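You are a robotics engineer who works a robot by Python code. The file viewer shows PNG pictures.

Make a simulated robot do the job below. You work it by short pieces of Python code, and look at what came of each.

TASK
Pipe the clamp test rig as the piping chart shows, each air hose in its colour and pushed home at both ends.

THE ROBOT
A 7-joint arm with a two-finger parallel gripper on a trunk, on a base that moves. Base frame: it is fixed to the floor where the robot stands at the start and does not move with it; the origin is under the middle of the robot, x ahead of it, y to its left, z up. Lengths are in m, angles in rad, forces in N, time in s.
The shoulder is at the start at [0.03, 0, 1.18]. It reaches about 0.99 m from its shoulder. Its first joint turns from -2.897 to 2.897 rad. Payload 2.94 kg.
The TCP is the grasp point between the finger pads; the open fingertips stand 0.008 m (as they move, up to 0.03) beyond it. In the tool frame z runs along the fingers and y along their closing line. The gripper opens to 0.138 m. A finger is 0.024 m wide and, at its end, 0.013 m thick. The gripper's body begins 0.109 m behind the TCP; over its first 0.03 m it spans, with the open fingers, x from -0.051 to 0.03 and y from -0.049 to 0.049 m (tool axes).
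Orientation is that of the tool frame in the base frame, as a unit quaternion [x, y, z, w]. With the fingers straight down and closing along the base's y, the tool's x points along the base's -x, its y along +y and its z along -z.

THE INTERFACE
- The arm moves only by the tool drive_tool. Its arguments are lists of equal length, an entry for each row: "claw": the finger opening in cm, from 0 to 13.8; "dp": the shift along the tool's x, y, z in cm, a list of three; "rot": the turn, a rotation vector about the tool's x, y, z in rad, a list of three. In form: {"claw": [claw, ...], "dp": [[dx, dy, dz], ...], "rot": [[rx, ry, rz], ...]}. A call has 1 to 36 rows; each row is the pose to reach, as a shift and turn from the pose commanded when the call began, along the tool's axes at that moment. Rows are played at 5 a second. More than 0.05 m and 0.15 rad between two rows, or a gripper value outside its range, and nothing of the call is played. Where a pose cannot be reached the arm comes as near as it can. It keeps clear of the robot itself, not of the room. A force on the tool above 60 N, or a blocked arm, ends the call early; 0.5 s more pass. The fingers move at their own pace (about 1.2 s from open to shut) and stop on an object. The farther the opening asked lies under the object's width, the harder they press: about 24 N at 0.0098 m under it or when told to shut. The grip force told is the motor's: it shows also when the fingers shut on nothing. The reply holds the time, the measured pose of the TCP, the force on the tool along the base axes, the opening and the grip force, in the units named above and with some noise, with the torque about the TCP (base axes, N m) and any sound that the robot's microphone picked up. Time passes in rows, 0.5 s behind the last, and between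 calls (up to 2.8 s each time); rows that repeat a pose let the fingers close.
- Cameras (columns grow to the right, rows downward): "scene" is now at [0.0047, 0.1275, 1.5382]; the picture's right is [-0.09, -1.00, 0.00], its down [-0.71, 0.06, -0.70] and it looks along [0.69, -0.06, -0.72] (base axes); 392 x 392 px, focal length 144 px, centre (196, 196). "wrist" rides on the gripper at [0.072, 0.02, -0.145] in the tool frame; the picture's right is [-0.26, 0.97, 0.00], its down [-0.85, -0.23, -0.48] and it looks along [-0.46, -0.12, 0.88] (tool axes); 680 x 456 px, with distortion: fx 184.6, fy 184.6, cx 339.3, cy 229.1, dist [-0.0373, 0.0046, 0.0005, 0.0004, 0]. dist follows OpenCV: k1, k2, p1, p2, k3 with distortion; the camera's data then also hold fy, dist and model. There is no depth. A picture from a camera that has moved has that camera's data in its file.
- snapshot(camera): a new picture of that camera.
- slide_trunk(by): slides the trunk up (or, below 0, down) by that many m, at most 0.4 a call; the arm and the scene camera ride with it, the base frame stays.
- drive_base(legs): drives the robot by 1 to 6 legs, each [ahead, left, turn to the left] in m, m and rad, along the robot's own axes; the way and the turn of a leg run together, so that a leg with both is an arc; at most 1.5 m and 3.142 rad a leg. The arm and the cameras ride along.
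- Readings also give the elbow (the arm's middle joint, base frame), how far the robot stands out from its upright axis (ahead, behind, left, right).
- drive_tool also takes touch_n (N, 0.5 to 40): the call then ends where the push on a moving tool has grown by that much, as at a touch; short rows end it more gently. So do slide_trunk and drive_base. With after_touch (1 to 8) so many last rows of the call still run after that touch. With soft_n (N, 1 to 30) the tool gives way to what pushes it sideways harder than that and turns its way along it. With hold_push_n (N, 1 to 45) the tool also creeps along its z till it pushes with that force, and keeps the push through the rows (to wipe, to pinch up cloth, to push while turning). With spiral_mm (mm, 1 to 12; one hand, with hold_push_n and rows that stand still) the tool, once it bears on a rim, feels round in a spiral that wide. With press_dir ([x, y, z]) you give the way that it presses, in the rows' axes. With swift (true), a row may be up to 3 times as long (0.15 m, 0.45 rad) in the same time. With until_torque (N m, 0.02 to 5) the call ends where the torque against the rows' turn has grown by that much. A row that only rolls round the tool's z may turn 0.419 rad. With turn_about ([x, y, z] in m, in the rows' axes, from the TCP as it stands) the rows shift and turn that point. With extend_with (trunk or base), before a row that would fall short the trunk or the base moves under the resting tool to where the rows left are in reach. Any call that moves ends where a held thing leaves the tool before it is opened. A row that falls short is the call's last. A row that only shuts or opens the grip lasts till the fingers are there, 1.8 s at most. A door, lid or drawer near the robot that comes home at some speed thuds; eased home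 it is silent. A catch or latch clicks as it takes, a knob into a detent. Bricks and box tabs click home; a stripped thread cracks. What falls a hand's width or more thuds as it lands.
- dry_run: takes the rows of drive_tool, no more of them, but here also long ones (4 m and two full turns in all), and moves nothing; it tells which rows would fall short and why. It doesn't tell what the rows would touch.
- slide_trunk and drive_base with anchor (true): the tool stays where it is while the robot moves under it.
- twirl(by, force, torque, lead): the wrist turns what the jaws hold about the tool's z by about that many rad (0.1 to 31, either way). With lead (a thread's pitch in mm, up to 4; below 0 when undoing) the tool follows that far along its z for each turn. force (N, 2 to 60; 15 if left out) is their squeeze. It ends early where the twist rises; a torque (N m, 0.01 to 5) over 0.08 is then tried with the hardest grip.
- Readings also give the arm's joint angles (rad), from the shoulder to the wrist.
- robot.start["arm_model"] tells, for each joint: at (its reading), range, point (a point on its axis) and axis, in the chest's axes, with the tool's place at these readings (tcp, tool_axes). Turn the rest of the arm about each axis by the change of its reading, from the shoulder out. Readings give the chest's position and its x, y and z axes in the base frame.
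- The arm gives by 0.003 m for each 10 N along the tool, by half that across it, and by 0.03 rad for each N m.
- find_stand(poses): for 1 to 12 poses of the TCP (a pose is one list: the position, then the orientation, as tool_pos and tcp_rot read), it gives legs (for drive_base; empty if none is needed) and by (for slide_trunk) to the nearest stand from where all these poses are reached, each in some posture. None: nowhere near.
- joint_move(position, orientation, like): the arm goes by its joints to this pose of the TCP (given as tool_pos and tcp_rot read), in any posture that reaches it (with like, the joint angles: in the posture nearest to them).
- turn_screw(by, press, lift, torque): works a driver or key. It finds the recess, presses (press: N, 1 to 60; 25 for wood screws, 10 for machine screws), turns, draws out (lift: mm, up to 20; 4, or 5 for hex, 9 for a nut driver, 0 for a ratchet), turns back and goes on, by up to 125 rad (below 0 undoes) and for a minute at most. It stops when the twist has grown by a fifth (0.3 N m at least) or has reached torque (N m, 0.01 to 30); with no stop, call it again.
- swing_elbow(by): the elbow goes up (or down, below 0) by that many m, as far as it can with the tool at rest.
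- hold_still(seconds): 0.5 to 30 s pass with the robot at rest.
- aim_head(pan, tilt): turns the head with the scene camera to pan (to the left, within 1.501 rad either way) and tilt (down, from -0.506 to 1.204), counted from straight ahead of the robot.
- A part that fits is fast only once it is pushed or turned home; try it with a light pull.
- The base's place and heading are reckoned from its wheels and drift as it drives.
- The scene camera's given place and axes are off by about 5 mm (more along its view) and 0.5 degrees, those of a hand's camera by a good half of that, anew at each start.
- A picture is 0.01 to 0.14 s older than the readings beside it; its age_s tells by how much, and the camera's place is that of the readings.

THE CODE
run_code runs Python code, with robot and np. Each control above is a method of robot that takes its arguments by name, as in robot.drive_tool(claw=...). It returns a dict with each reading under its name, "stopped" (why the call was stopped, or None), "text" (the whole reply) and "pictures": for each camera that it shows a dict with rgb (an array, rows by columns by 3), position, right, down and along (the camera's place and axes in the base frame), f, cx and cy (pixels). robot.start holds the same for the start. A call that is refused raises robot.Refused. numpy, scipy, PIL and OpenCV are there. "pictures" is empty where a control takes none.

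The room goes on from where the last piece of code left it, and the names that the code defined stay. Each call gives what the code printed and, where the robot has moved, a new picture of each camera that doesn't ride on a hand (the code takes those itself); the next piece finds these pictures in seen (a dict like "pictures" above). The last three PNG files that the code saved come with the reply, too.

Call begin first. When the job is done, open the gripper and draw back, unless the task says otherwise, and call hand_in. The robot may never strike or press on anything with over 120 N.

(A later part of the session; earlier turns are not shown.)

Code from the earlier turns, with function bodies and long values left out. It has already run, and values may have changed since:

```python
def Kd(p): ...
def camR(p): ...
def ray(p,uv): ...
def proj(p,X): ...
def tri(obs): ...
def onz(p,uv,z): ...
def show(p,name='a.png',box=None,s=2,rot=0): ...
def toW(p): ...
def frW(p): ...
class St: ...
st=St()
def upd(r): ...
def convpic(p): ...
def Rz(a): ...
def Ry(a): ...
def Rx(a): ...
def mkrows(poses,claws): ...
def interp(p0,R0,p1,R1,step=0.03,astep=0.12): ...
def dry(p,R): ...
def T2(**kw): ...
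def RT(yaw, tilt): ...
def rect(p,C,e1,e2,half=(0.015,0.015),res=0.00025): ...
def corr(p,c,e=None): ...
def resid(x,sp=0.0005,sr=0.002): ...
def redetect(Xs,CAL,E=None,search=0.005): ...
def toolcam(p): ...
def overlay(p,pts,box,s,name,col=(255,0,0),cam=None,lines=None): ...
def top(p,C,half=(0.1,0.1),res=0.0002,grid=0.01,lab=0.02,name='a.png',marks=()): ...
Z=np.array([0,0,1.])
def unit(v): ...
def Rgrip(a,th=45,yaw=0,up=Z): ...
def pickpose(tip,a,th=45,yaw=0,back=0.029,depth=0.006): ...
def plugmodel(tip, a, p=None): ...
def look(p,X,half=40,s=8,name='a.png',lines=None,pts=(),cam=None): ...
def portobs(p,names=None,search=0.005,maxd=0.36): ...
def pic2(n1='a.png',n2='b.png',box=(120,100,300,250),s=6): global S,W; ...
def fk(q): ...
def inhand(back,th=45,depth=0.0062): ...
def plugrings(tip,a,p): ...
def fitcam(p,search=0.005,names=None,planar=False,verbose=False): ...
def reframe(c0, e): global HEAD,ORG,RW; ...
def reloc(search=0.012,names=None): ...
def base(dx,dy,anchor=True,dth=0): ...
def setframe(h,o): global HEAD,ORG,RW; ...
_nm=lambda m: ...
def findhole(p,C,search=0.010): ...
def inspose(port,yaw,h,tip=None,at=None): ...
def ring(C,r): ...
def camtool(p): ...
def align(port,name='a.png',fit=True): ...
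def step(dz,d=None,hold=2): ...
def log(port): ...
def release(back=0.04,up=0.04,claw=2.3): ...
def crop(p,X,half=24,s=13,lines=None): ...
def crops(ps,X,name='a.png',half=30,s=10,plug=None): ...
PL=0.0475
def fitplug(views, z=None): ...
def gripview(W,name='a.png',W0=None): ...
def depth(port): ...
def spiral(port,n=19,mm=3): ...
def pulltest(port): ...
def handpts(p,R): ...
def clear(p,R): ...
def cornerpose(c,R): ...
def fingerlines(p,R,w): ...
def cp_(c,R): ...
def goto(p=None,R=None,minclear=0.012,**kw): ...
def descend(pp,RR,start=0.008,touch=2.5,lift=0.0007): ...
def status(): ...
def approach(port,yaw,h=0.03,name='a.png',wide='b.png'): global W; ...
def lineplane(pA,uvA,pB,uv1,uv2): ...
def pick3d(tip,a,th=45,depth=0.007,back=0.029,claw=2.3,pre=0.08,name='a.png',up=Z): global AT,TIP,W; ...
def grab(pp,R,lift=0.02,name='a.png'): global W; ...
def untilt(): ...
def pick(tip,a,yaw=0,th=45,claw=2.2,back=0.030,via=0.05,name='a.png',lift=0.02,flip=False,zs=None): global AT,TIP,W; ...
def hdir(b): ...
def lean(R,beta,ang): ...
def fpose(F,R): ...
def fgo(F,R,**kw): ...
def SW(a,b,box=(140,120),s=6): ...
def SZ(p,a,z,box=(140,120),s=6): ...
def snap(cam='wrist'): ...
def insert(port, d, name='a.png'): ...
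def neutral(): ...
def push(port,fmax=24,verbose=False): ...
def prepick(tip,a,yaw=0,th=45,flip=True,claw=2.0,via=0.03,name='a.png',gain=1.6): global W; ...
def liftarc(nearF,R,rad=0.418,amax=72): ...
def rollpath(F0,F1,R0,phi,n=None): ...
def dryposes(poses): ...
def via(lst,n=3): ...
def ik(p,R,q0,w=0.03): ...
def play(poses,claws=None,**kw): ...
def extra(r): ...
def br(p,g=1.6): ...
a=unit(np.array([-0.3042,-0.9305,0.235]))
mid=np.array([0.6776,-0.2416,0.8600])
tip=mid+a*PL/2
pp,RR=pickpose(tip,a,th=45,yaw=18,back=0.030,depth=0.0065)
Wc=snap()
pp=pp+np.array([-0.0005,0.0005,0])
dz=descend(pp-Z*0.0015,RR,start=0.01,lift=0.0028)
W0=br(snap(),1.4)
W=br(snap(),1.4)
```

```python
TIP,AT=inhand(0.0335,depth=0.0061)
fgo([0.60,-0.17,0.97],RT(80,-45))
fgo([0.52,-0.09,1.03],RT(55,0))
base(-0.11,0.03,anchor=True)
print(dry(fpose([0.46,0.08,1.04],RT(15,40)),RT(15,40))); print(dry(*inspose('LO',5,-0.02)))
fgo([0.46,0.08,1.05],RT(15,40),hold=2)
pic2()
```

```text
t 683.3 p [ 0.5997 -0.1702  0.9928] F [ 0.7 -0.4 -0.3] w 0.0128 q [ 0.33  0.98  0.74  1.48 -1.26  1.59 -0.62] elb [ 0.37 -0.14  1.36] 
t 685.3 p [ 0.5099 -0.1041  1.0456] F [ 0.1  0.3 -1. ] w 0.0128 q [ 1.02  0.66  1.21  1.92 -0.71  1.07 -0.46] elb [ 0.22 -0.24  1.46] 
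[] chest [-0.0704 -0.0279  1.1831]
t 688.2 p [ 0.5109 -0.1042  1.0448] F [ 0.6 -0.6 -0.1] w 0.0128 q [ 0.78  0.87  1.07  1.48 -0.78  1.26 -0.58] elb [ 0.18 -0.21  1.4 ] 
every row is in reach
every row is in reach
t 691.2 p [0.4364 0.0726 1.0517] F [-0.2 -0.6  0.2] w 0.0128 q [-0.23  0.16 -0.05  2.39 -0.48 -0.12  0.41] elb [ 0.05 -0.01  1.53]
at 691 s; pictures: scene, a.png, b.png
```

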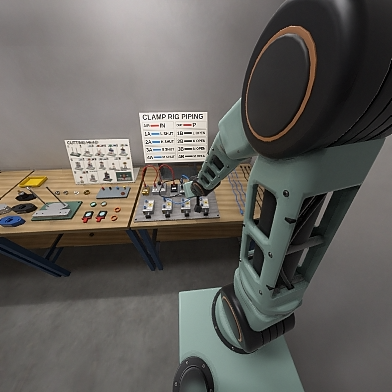

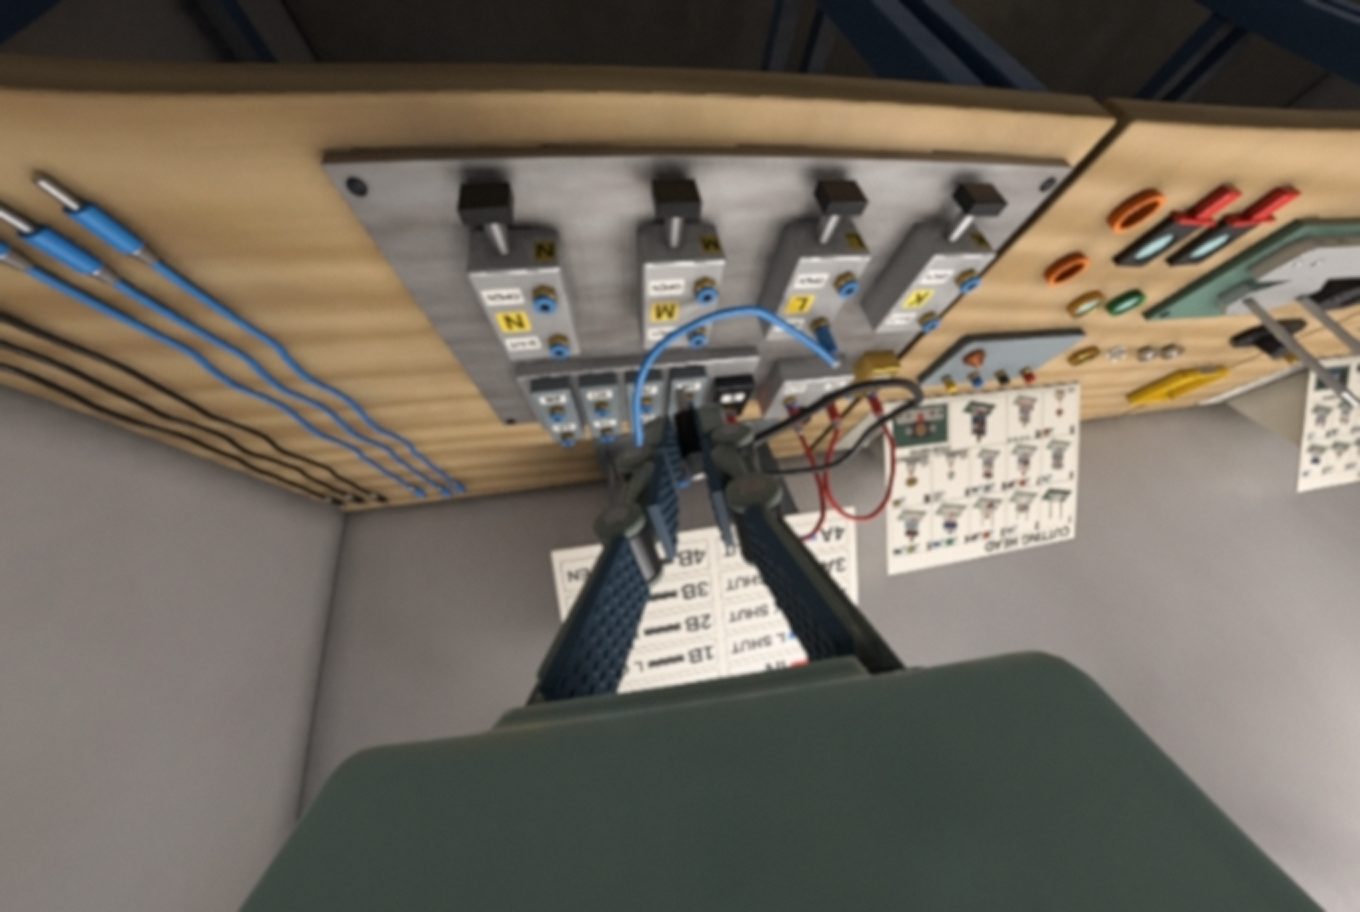

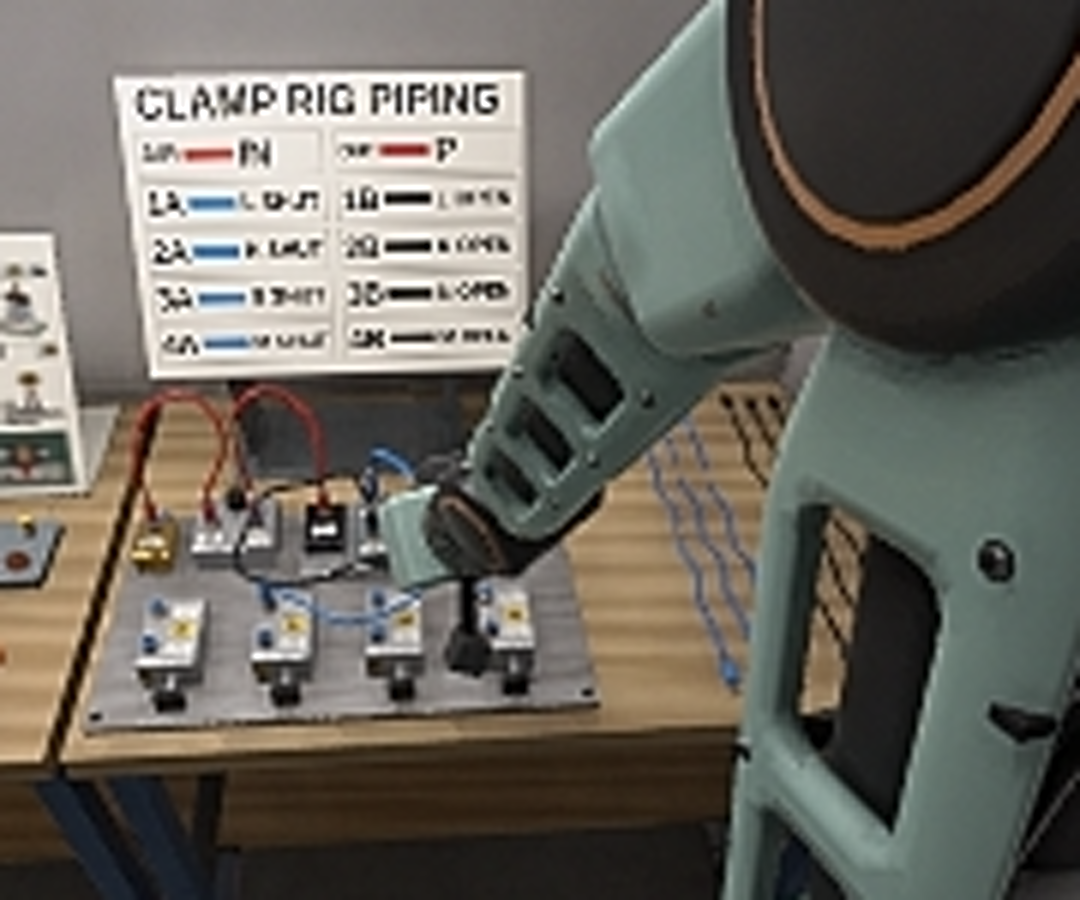

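```python
fgo([0.478,0.21,1.02],RT(5,45),hold=3)
p=reloc(0.012); p=reloc(0.005)
q,d=approach('LO',5)
```

```text
t 693.3 p [0.4539 0.2083 1.0186] F [ 0.   0.2 -0.2] w 0.0128 q [-1.3   0.54 -0.78  2.22  0.43 -0.16  0.18] elb [0.04 0.16 1.48] 
fitcam 6 [ 0.3  1.4 -0.3 -1.  -0.6  2.8] rms 0.16
fitcam 6 [ 0.1  0.4 -0.3 -1.5 -0.5 -1.1] rms 0.13
t 695.4 p [0.4621 0.2231 0.9892] F [ 0.  -0.5 -0.3] w 0.0128 q [-1.23  0.62 -0.68  2.18  0.44 -0.21  0.22] elb [0.06 0.18 1.46] 
t 696.7 p [0.4613 0.2223 0.9647] F [-0.   0.1  1.2] w 0.0128 q [-1.17  0.67 -0.61  2.18  0.42 -0.27  0.26] elb [0.07 0.19 1.45] 
tip-port: cam [-0.9 -0.3  3.9]  read [-0.4 -1.1  5.4]  cmd [-0.2 -0.5  5.2] axis [-0.0033 -0.0026 -1.    ]
at 697 s; pictures: scene, b.png, a.png
```

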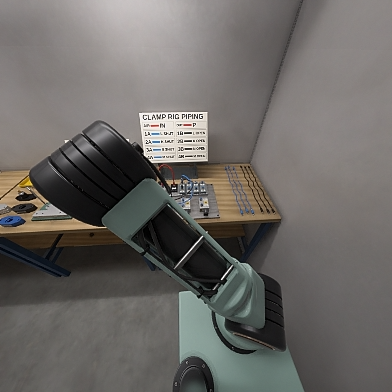

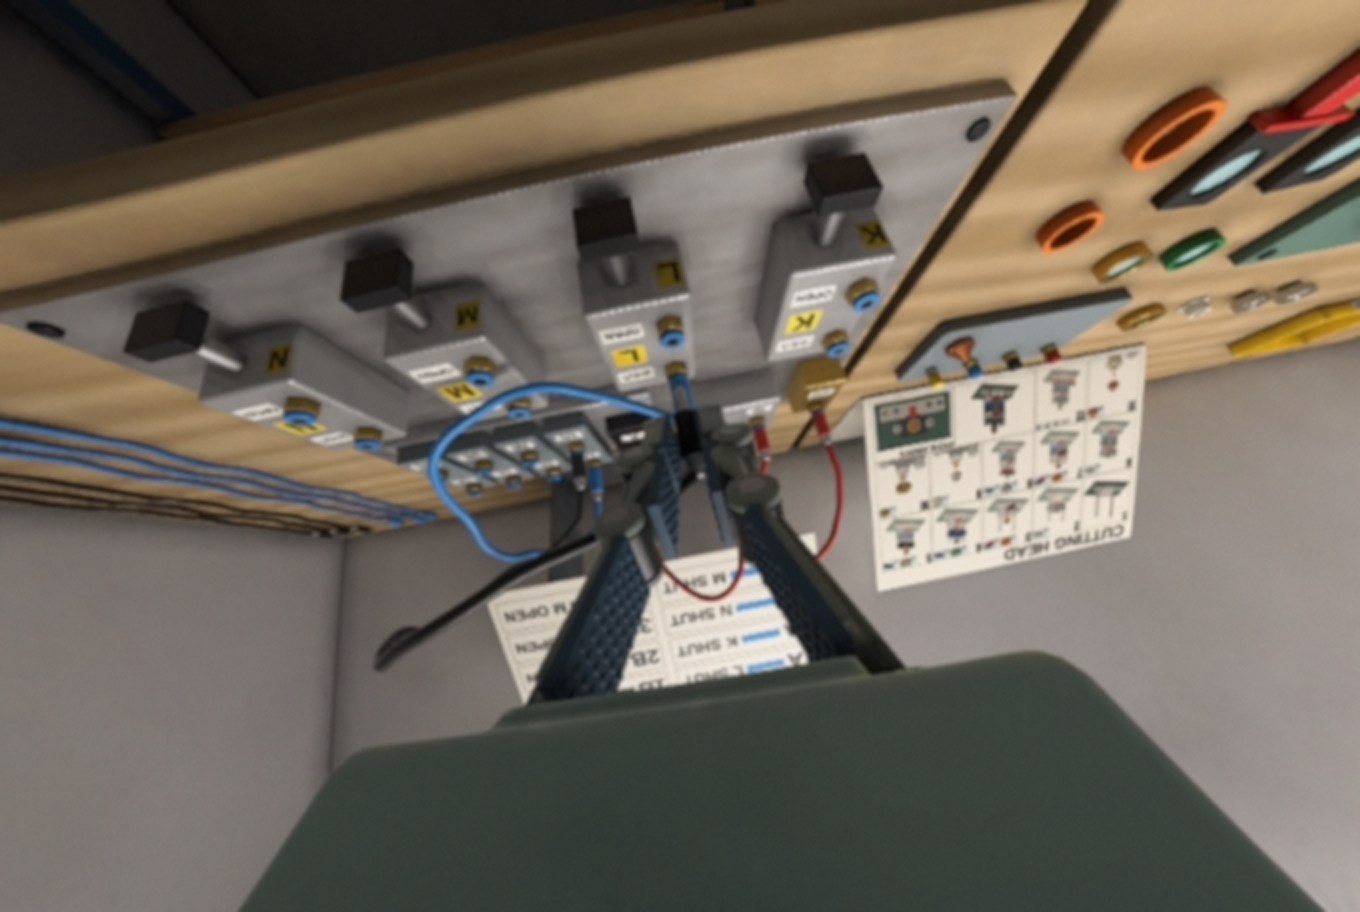

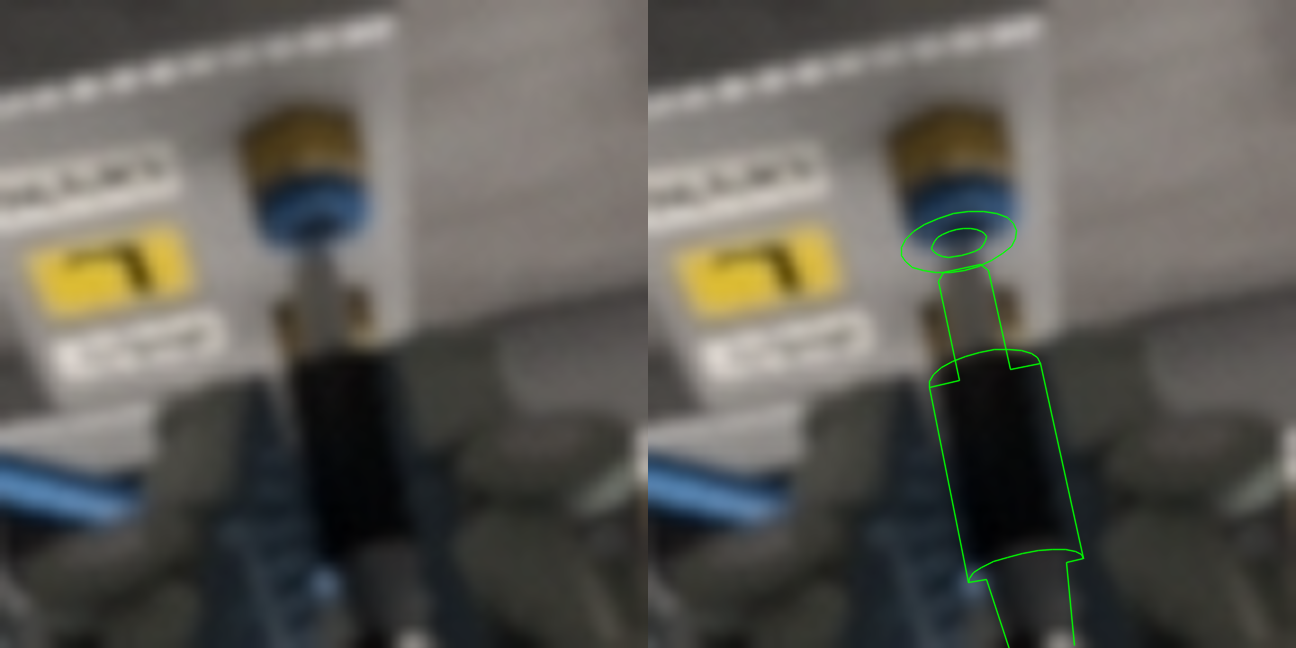

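```python
ok=insert('LO',d)
```

```text
try 0 0
1:-0 -1:-0 -2:1 -4:3 -5:5 -7:3 -8:5 -10:4 -11:6 -13:8 -14:10 -16:12 -17:14 -19:17 -20:15['heard: snap']
 cmd [  0.    0.  -20.5] read [  2.3   0.5 -12.6] F [-1.7 -0.4 15.1] T [ 0.01 -0.32  0.01] w 0.0128 ['heard: snap']
 cmd [  0.    0.  -11.9] read [ -0.5   0.6 -14.5] F [ 0.   1.9 -6.1] T [0.04 0.15 0.05] w 0.0128 []
HELD
tip-port: cam [ -0.7  -0.2 -14.6]  read [ -0.4   0.6 -14.4]  cmd [  0.    0.  -15.3] axis [-0.0027  0.0011 -1.    ]
RESULT LO ok
at 713 s; pictures: scene, a.png
```

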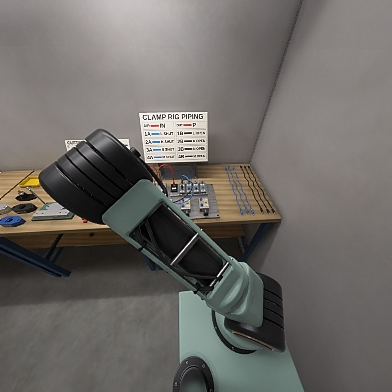

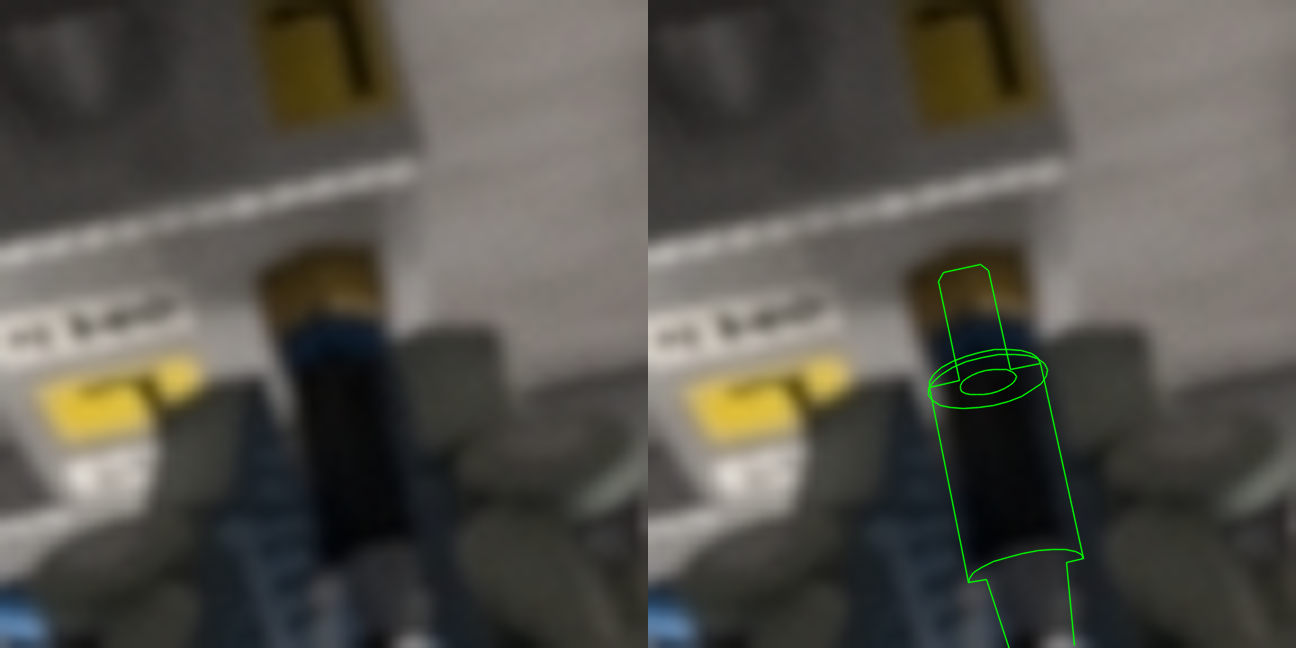

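```python
release(0.06,0.06)
goto([0.42,0.16,1.10],RT(5,25)); status()
goto([0.52,0.05,1.13],RT(0,0),hold=3); status()
pic2()
```

```text
t 716.3 p [0.4023 0.2192 1.0098] F [-0.4  0.6  0.6] w 0.0228 q [-1.5   0.53 -0.86  2.34  0.6  -0.21  0.14] elb [-0.    0.17  1.48] 
t 717.6 p [0.4197 0.1604 1.1005] F [-0.4 -0.   0. ] w 0.0228 q [-1.49  0.34 -1.18  2.07  0.37  0.54  0.03] elb [0.   0.1  1.52] 
t 719.6 p [0.5197 0.0505 1.13  ] F [-0.1 -0.4  0.9] w 0.0228 q [-0.67  0.72 -0.91  1.3   0.56  1.38 -0.22] elb [0.17 0.11 1.44]
at 720 s; pictures: scene, a.png, b.png
```

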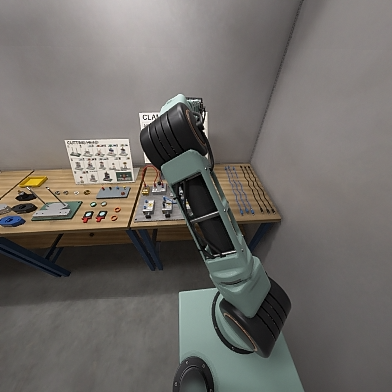

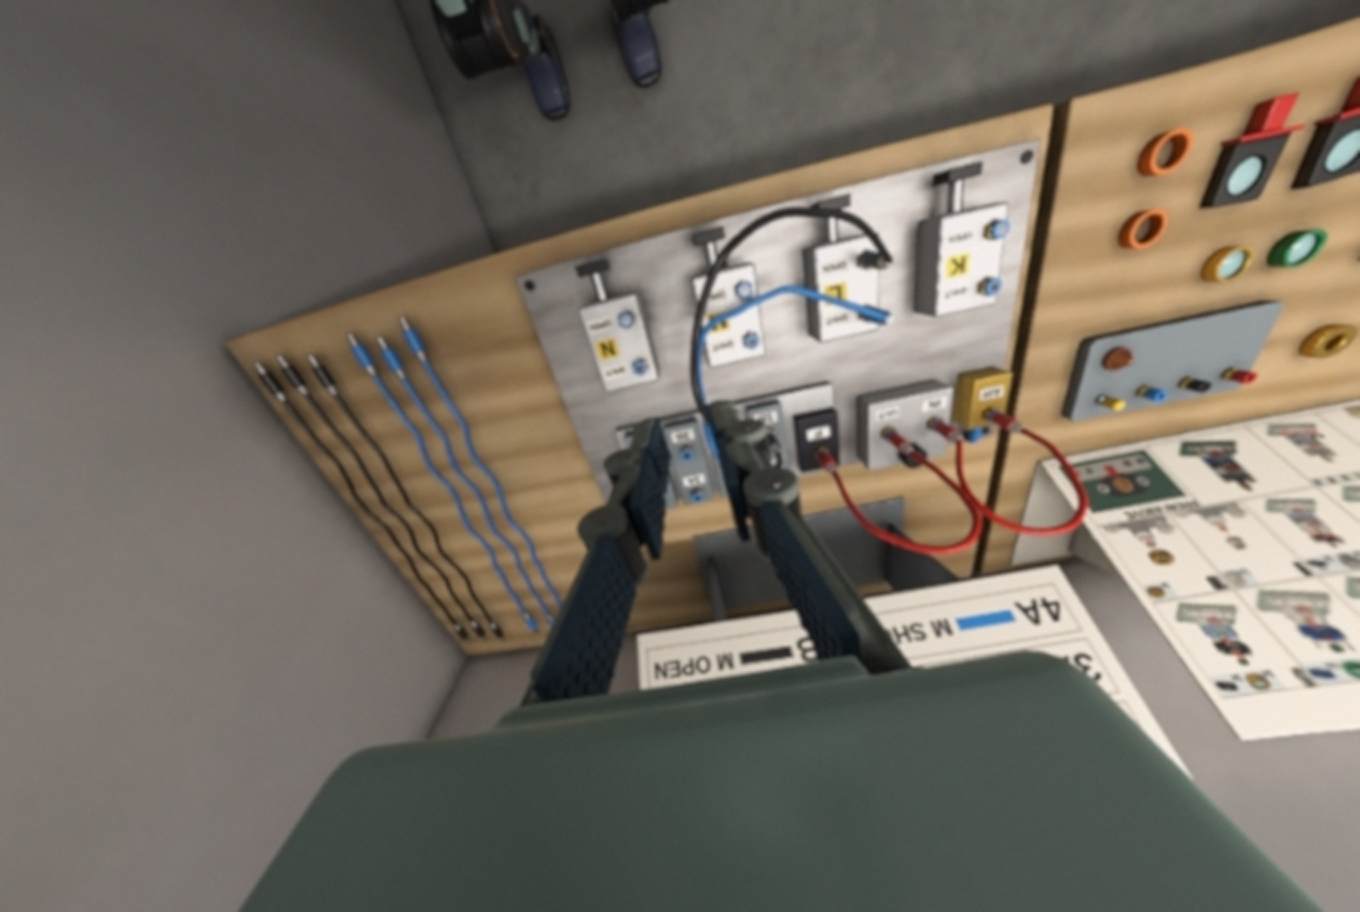

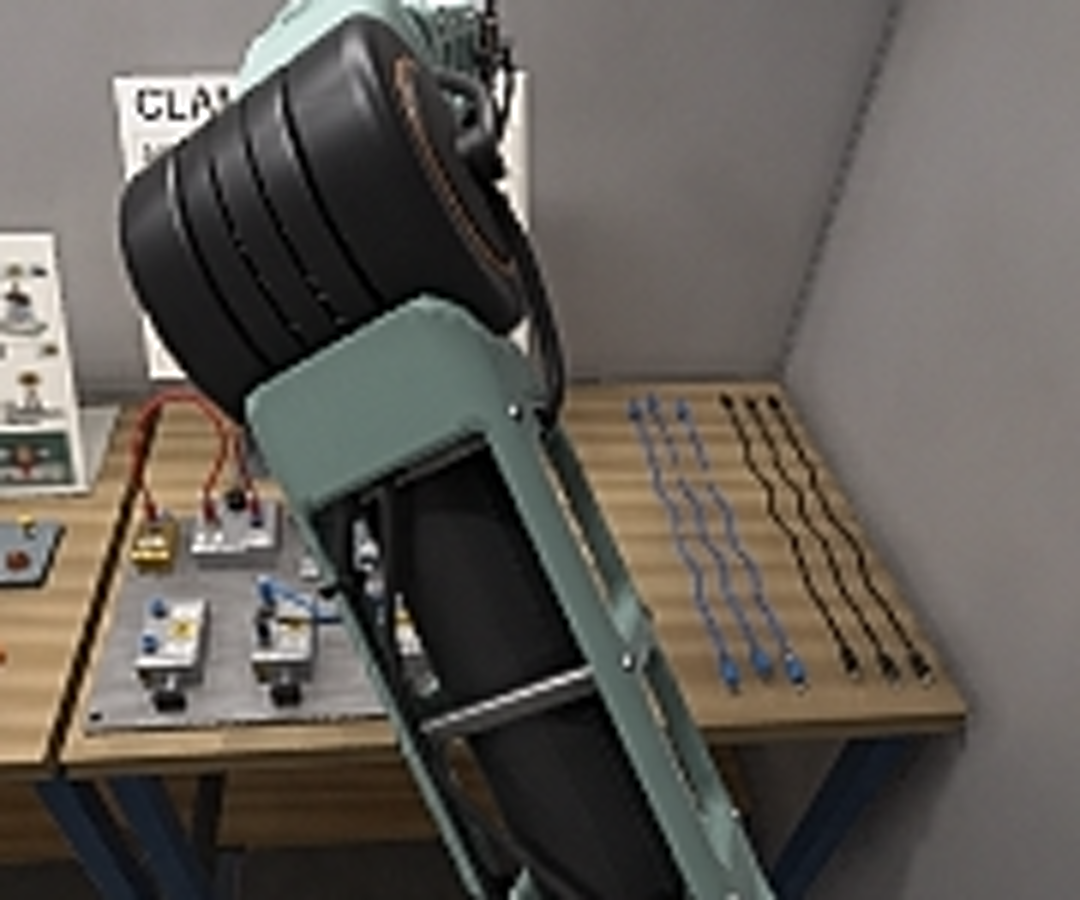

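```python
goto([0.52,-0.08,1.12],RT(0,0))
base(0.11,-0.088,anchor=True)
goto([0.52,-0.10,1.05],RT(0,-10),hold=3); status()
p=reloc(0.012); p=reloc(0.005)
goto([0.47,-0.24,0.95],RT(0,-30),hold=3); status()
W=snap(); top(W,np.array([0.45,-0.27,0.856]),half=(0.075,0.06),res=0.00015); show(W,'b.png')
```

```text
[] chest [ 0.0382 -0.1149  1.1823]
t 724.6 p [ 0.5194 -0.0783  1.1183] F [-0.7  1.5  0.5] w 0.0228 q [-0.9   0.43 -1.05  1.79  0.41  1.16 -0.27] elb [0.19 0.   1.5 ] 
t 725.8 p [ 0.5199 -0.1026  1.0503] F [-0.3  0.1 -0.3] w 0.0228 q [-0.68  0.64 -0.91  1.72  0.5   1.24 -0.39] elb [0.27 0.01 1.46] 
fitcam 2 [ 2.  -1.7 -0.2 -0.1  0.1 -1.5] rms 0.05
reloc failed [('B4', array([407.4117, 250.2527]), array([0., 0., 0.])), ('B3', array([434.6899, 244.9216]), array([0.    , 0.0003, 0.    ]))]
fitcam 2 [ 2.  -1.7 -0.2 -0.1  0.1 -1.5] rms 0.05
reloc failed [('B4', array([407.4117, 250.2527]), array([0., 0., 0.])), ('B3', array([434.6899, 244.9216]), array([0.    , 0.0003, 0.    ]))]
t 727.7 p [ 0.4692 -0.2387  0.952 ] F [-0.  -0.9 -0.1] w 0.0228 q [-0.3   0.97 -0.82  1.57  0.46  1.37 -0.63] elb [ 0.37 -0.04  1.37]
at 728 s; pictures: scene, a.png, b.png
```

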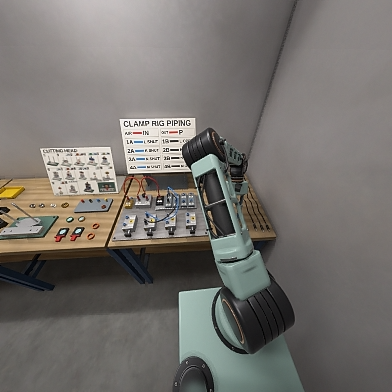

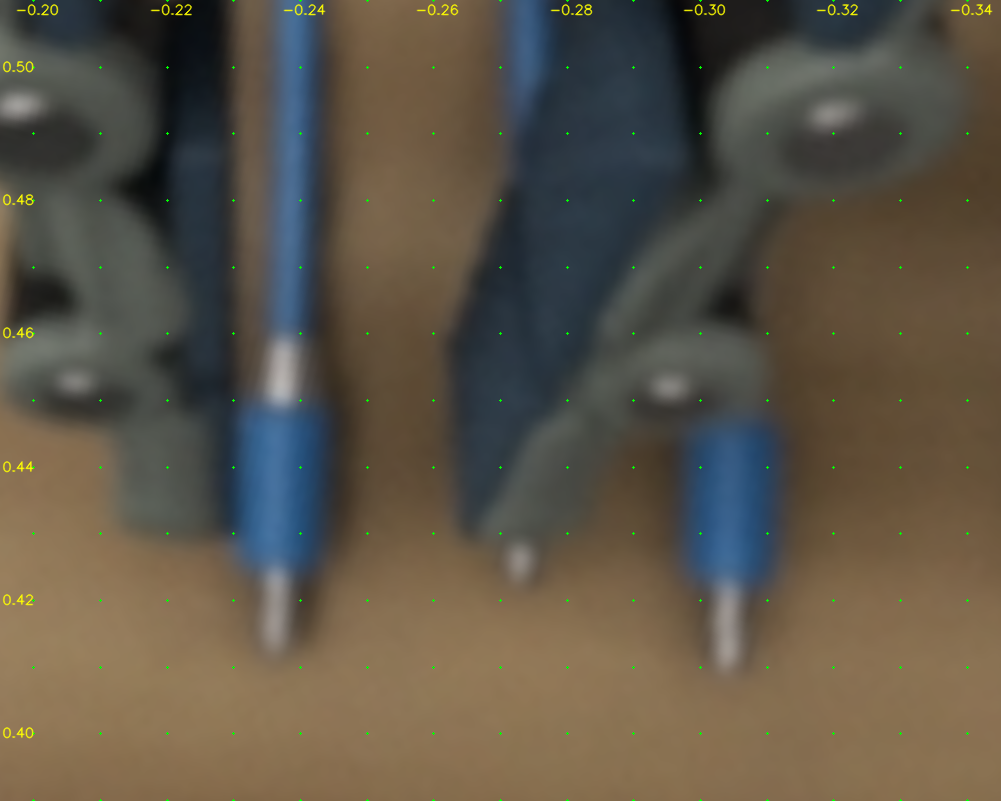

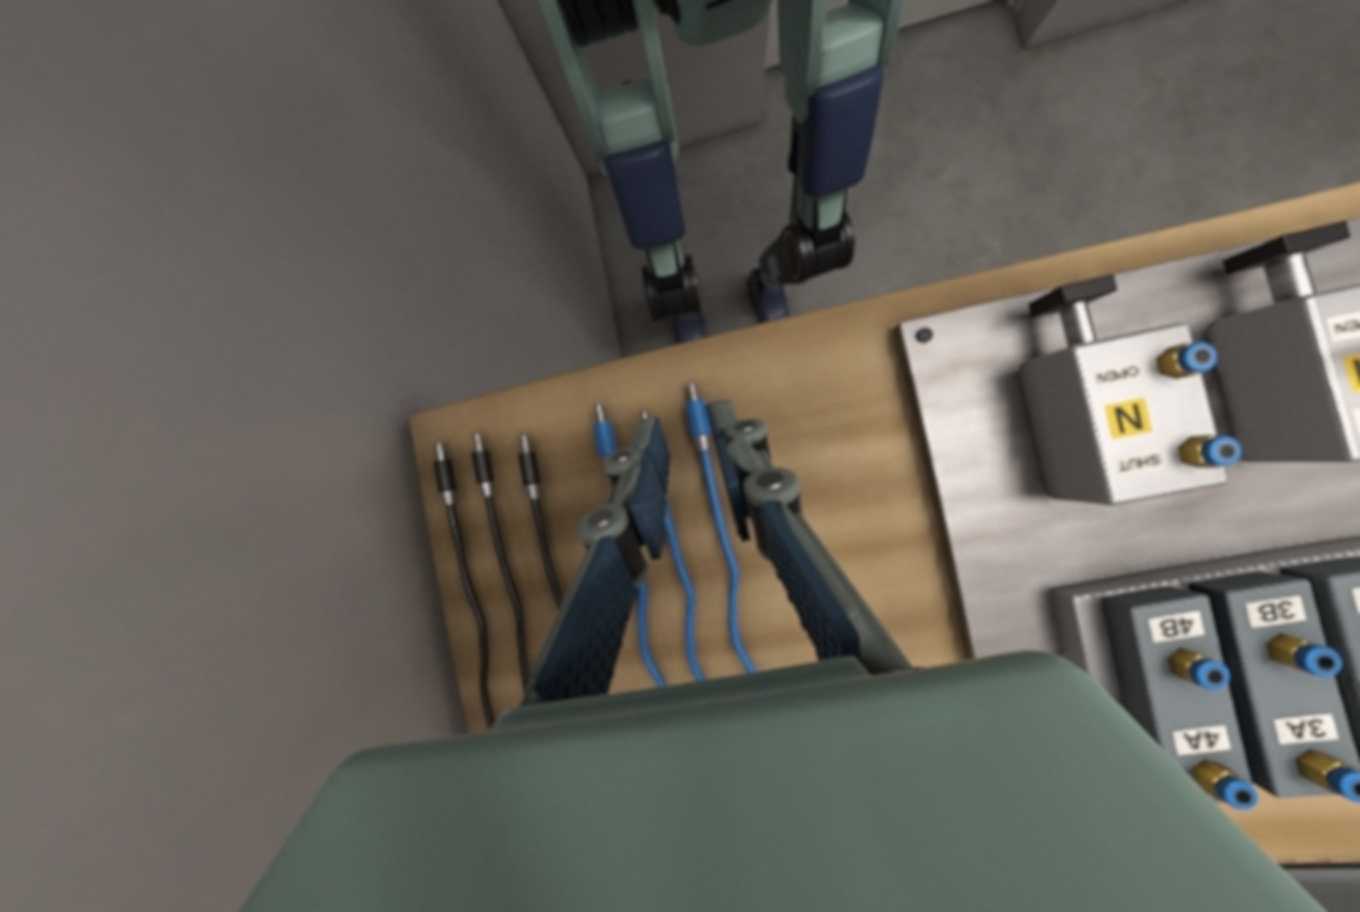

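```python
p=reloc(0.008); p=reloc(0.005)
W=snap(); crops([W],np.array([0.437,-0.238,0.856]),half=32,s=12)
top(W,np.array([0.44,-0.24,0.856]),half=(0.03,0.04),res=0.0001,name='b.png')
```

```text
fitcam 5 [ 2.1 -0.1  0.4  0.2 -0.4 -3.3] rms 0.01
fitcam 5 [-0.1 -0.1  0.5  0.4 -0.3 -0.4] rms 0.01
at 728 s; pictures: a.png, b.png
```

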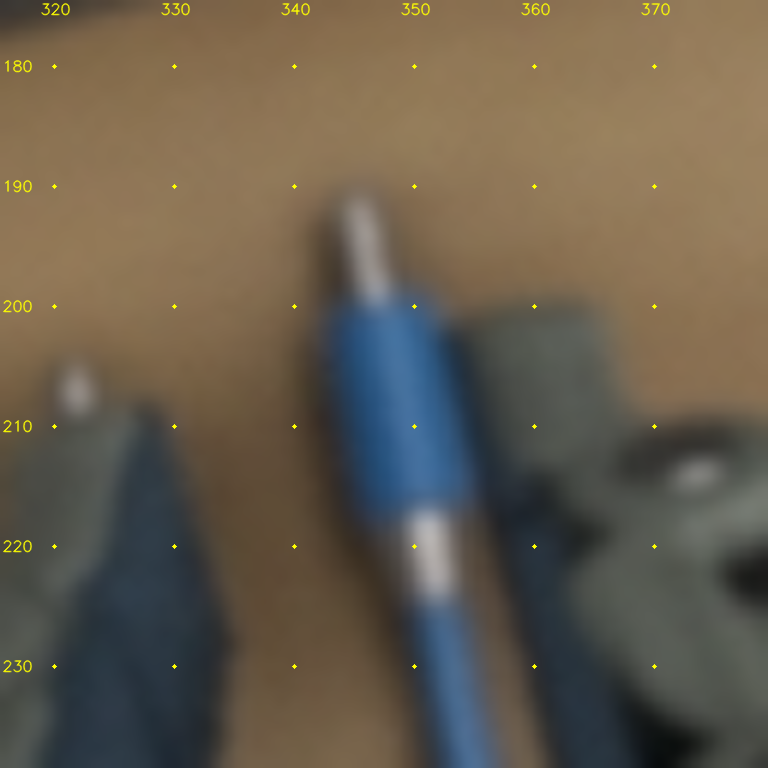

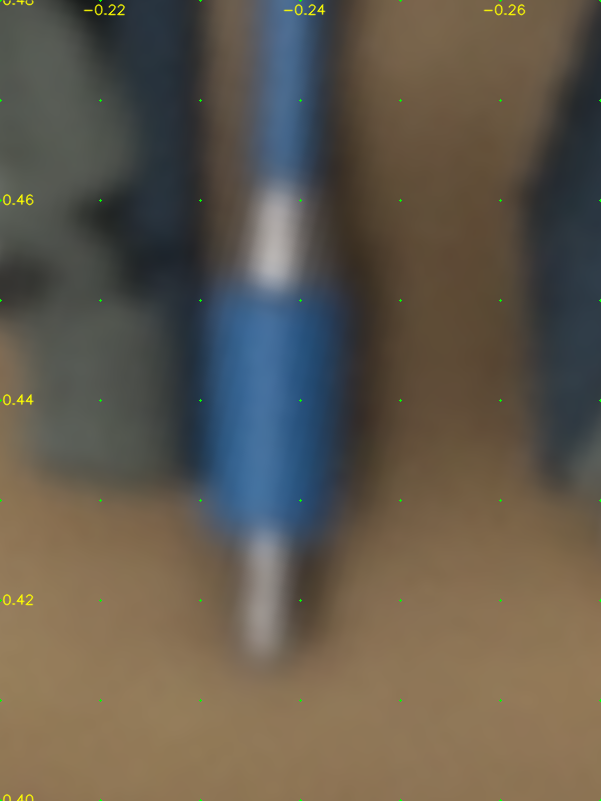

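```python
tip=np.array([0.4135,-0.2365,0.856]); a=unit([-0.0475,0.0016,0])
ok=pick(tip,a,back=0.031); print(ok)
print(dry(*inspose('A2',90,-0.02)))
```

```text
pick [ 0.457 -0.238  0.879] {'chart': np.float64(0.153), 'wall': np.float64(0.168), 'reach': np.float64(0.603)}
touch dz 0.001
t 734.7 p [ 0.4571 -0.2374  0.8999] F [-0.4  0.1 -0.5] w 0.0134 q [-0.21  1.22 -0.74  1.34  0.43  1.58 -0.55] elb [ 0.41 -0.06  1.28] 
True
every row is in reach
at 735 s; pictures: scene, a.png
```

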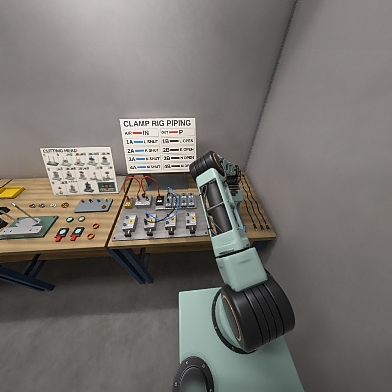

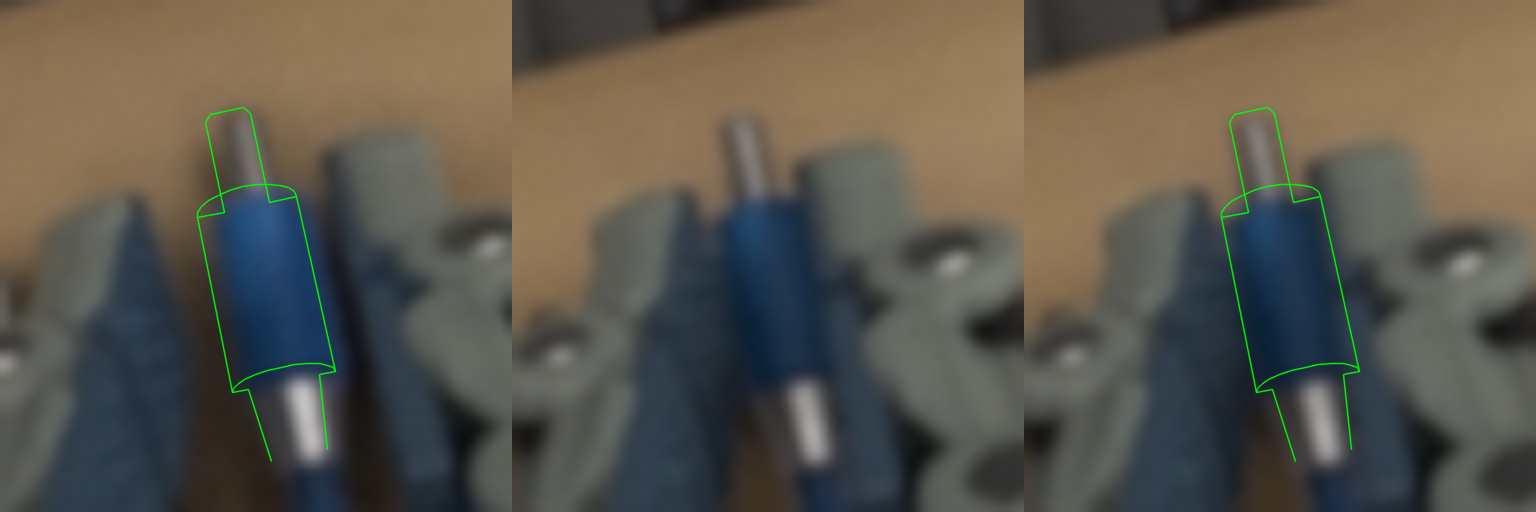

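```python
TIP,AT=inhand(0.030,depth=0.0061)
fgo([0.475,-0.225,0.97],RT(5,-30))
fgo([0.51,-0.18,1.03],RT(25,10))
fgo([0.58,-0.08,1.04],RT(60,40))
fgo([0.675,0.01,1.01],RT(80,45),hold=3)
pic2()
```

```text
t 736.2 p [ 0.4636 -0.229   0.9912] F [-0.4 -0.1 -0.1] w 0.0134 q [-0.37  0.87 -0.84  1.61  0.37  1.4  -0.66] elb [ 0.35 -0.03  1.39] 
t 738.1 p [ 0.4899 -0.1887  1.0391] F [0.6 0.1 0.2] w 0.0134 q [-0.48  0.3  -0.81  2.12  0.5   0.74 -1.09] elb [ 0.2  -0.08  1.52] 
t 740.0 p [ 0.5681 -0.1002  1.0371] F [-0.3 -0.1 -1. ] w 0.0134 q [-0.04  0.47 -0.43  2.02  1.18  0.98 -2.24] elb [ 0.27 -0.12  1.49] 
t 742.1 p [ 0.6706 -0.0114  1.0045] F [ 0.2  0.5 -0.6] w 0.0134 q [-0.02  0.84 -0.27  1.47  1.12  1.2  -2.2 ] elb [ 0.36 -0.12  1.4 ]
at 742 s; pictures: scene, a.png, b.png
```

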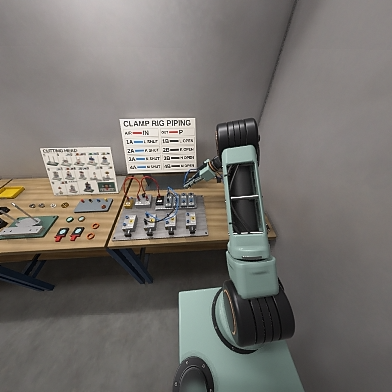

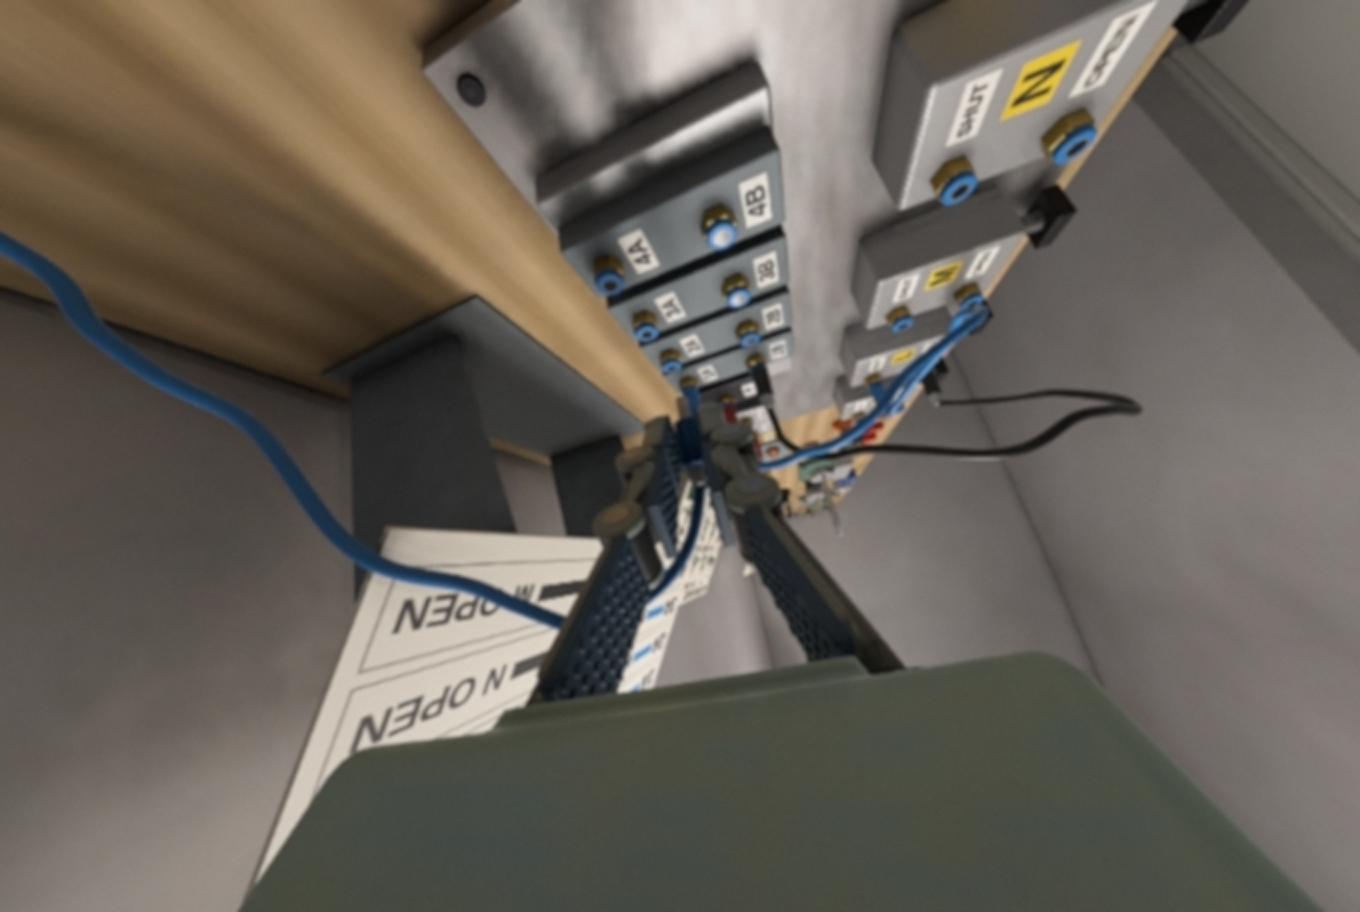

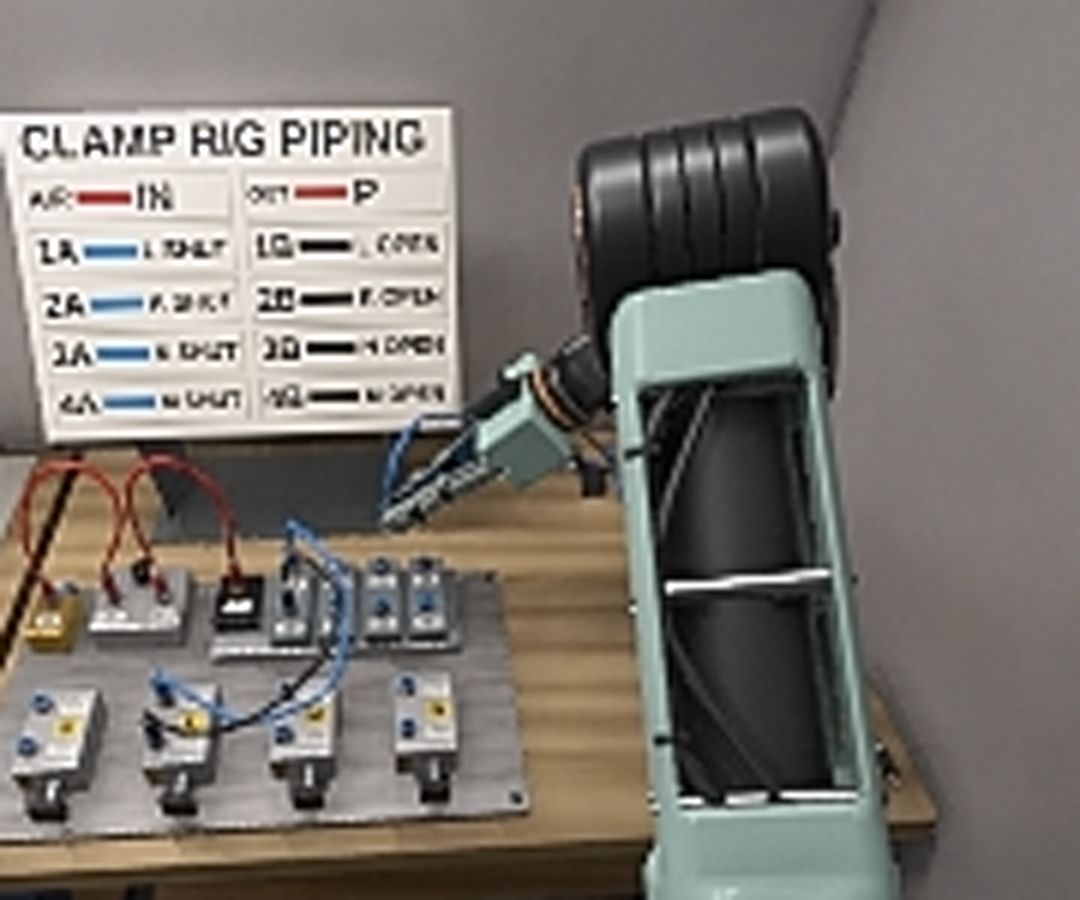

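```python
q,d=approach('A2',80,h=0.02)
```

```text
t 745.9 p [0.6867 0.0447 0.9732] F [ 0.3 -0.8 -1.3] w 0.0134 q [-0.1   0.92 -0.25  1.42  1.18  1.11 -2.17] elb [ 0.38 -0.09  1.38] 
t 747.7 p [0.6854 0.0461 0.9574] F [-0.   0.1 -0.3] w 0.0134 q [-0.1   0.94 -0.24  1.42  1.18  1.09 -2.18] elb [ 0.38 -0.09  1.37] 
fitcam 9 [-1.2 -2.1  0.1  0.9 -3.4  0.5] rms 0.07
tip-port: cam [-1.5 -0.6  5. ]  read [-0.9  1.4  5.4]  cmd [-0.4  0.7  5.2] axis [ 0.0012 -0.0027 -1.    ]
at 748 s; pictures: scene, b.png, a.png
```

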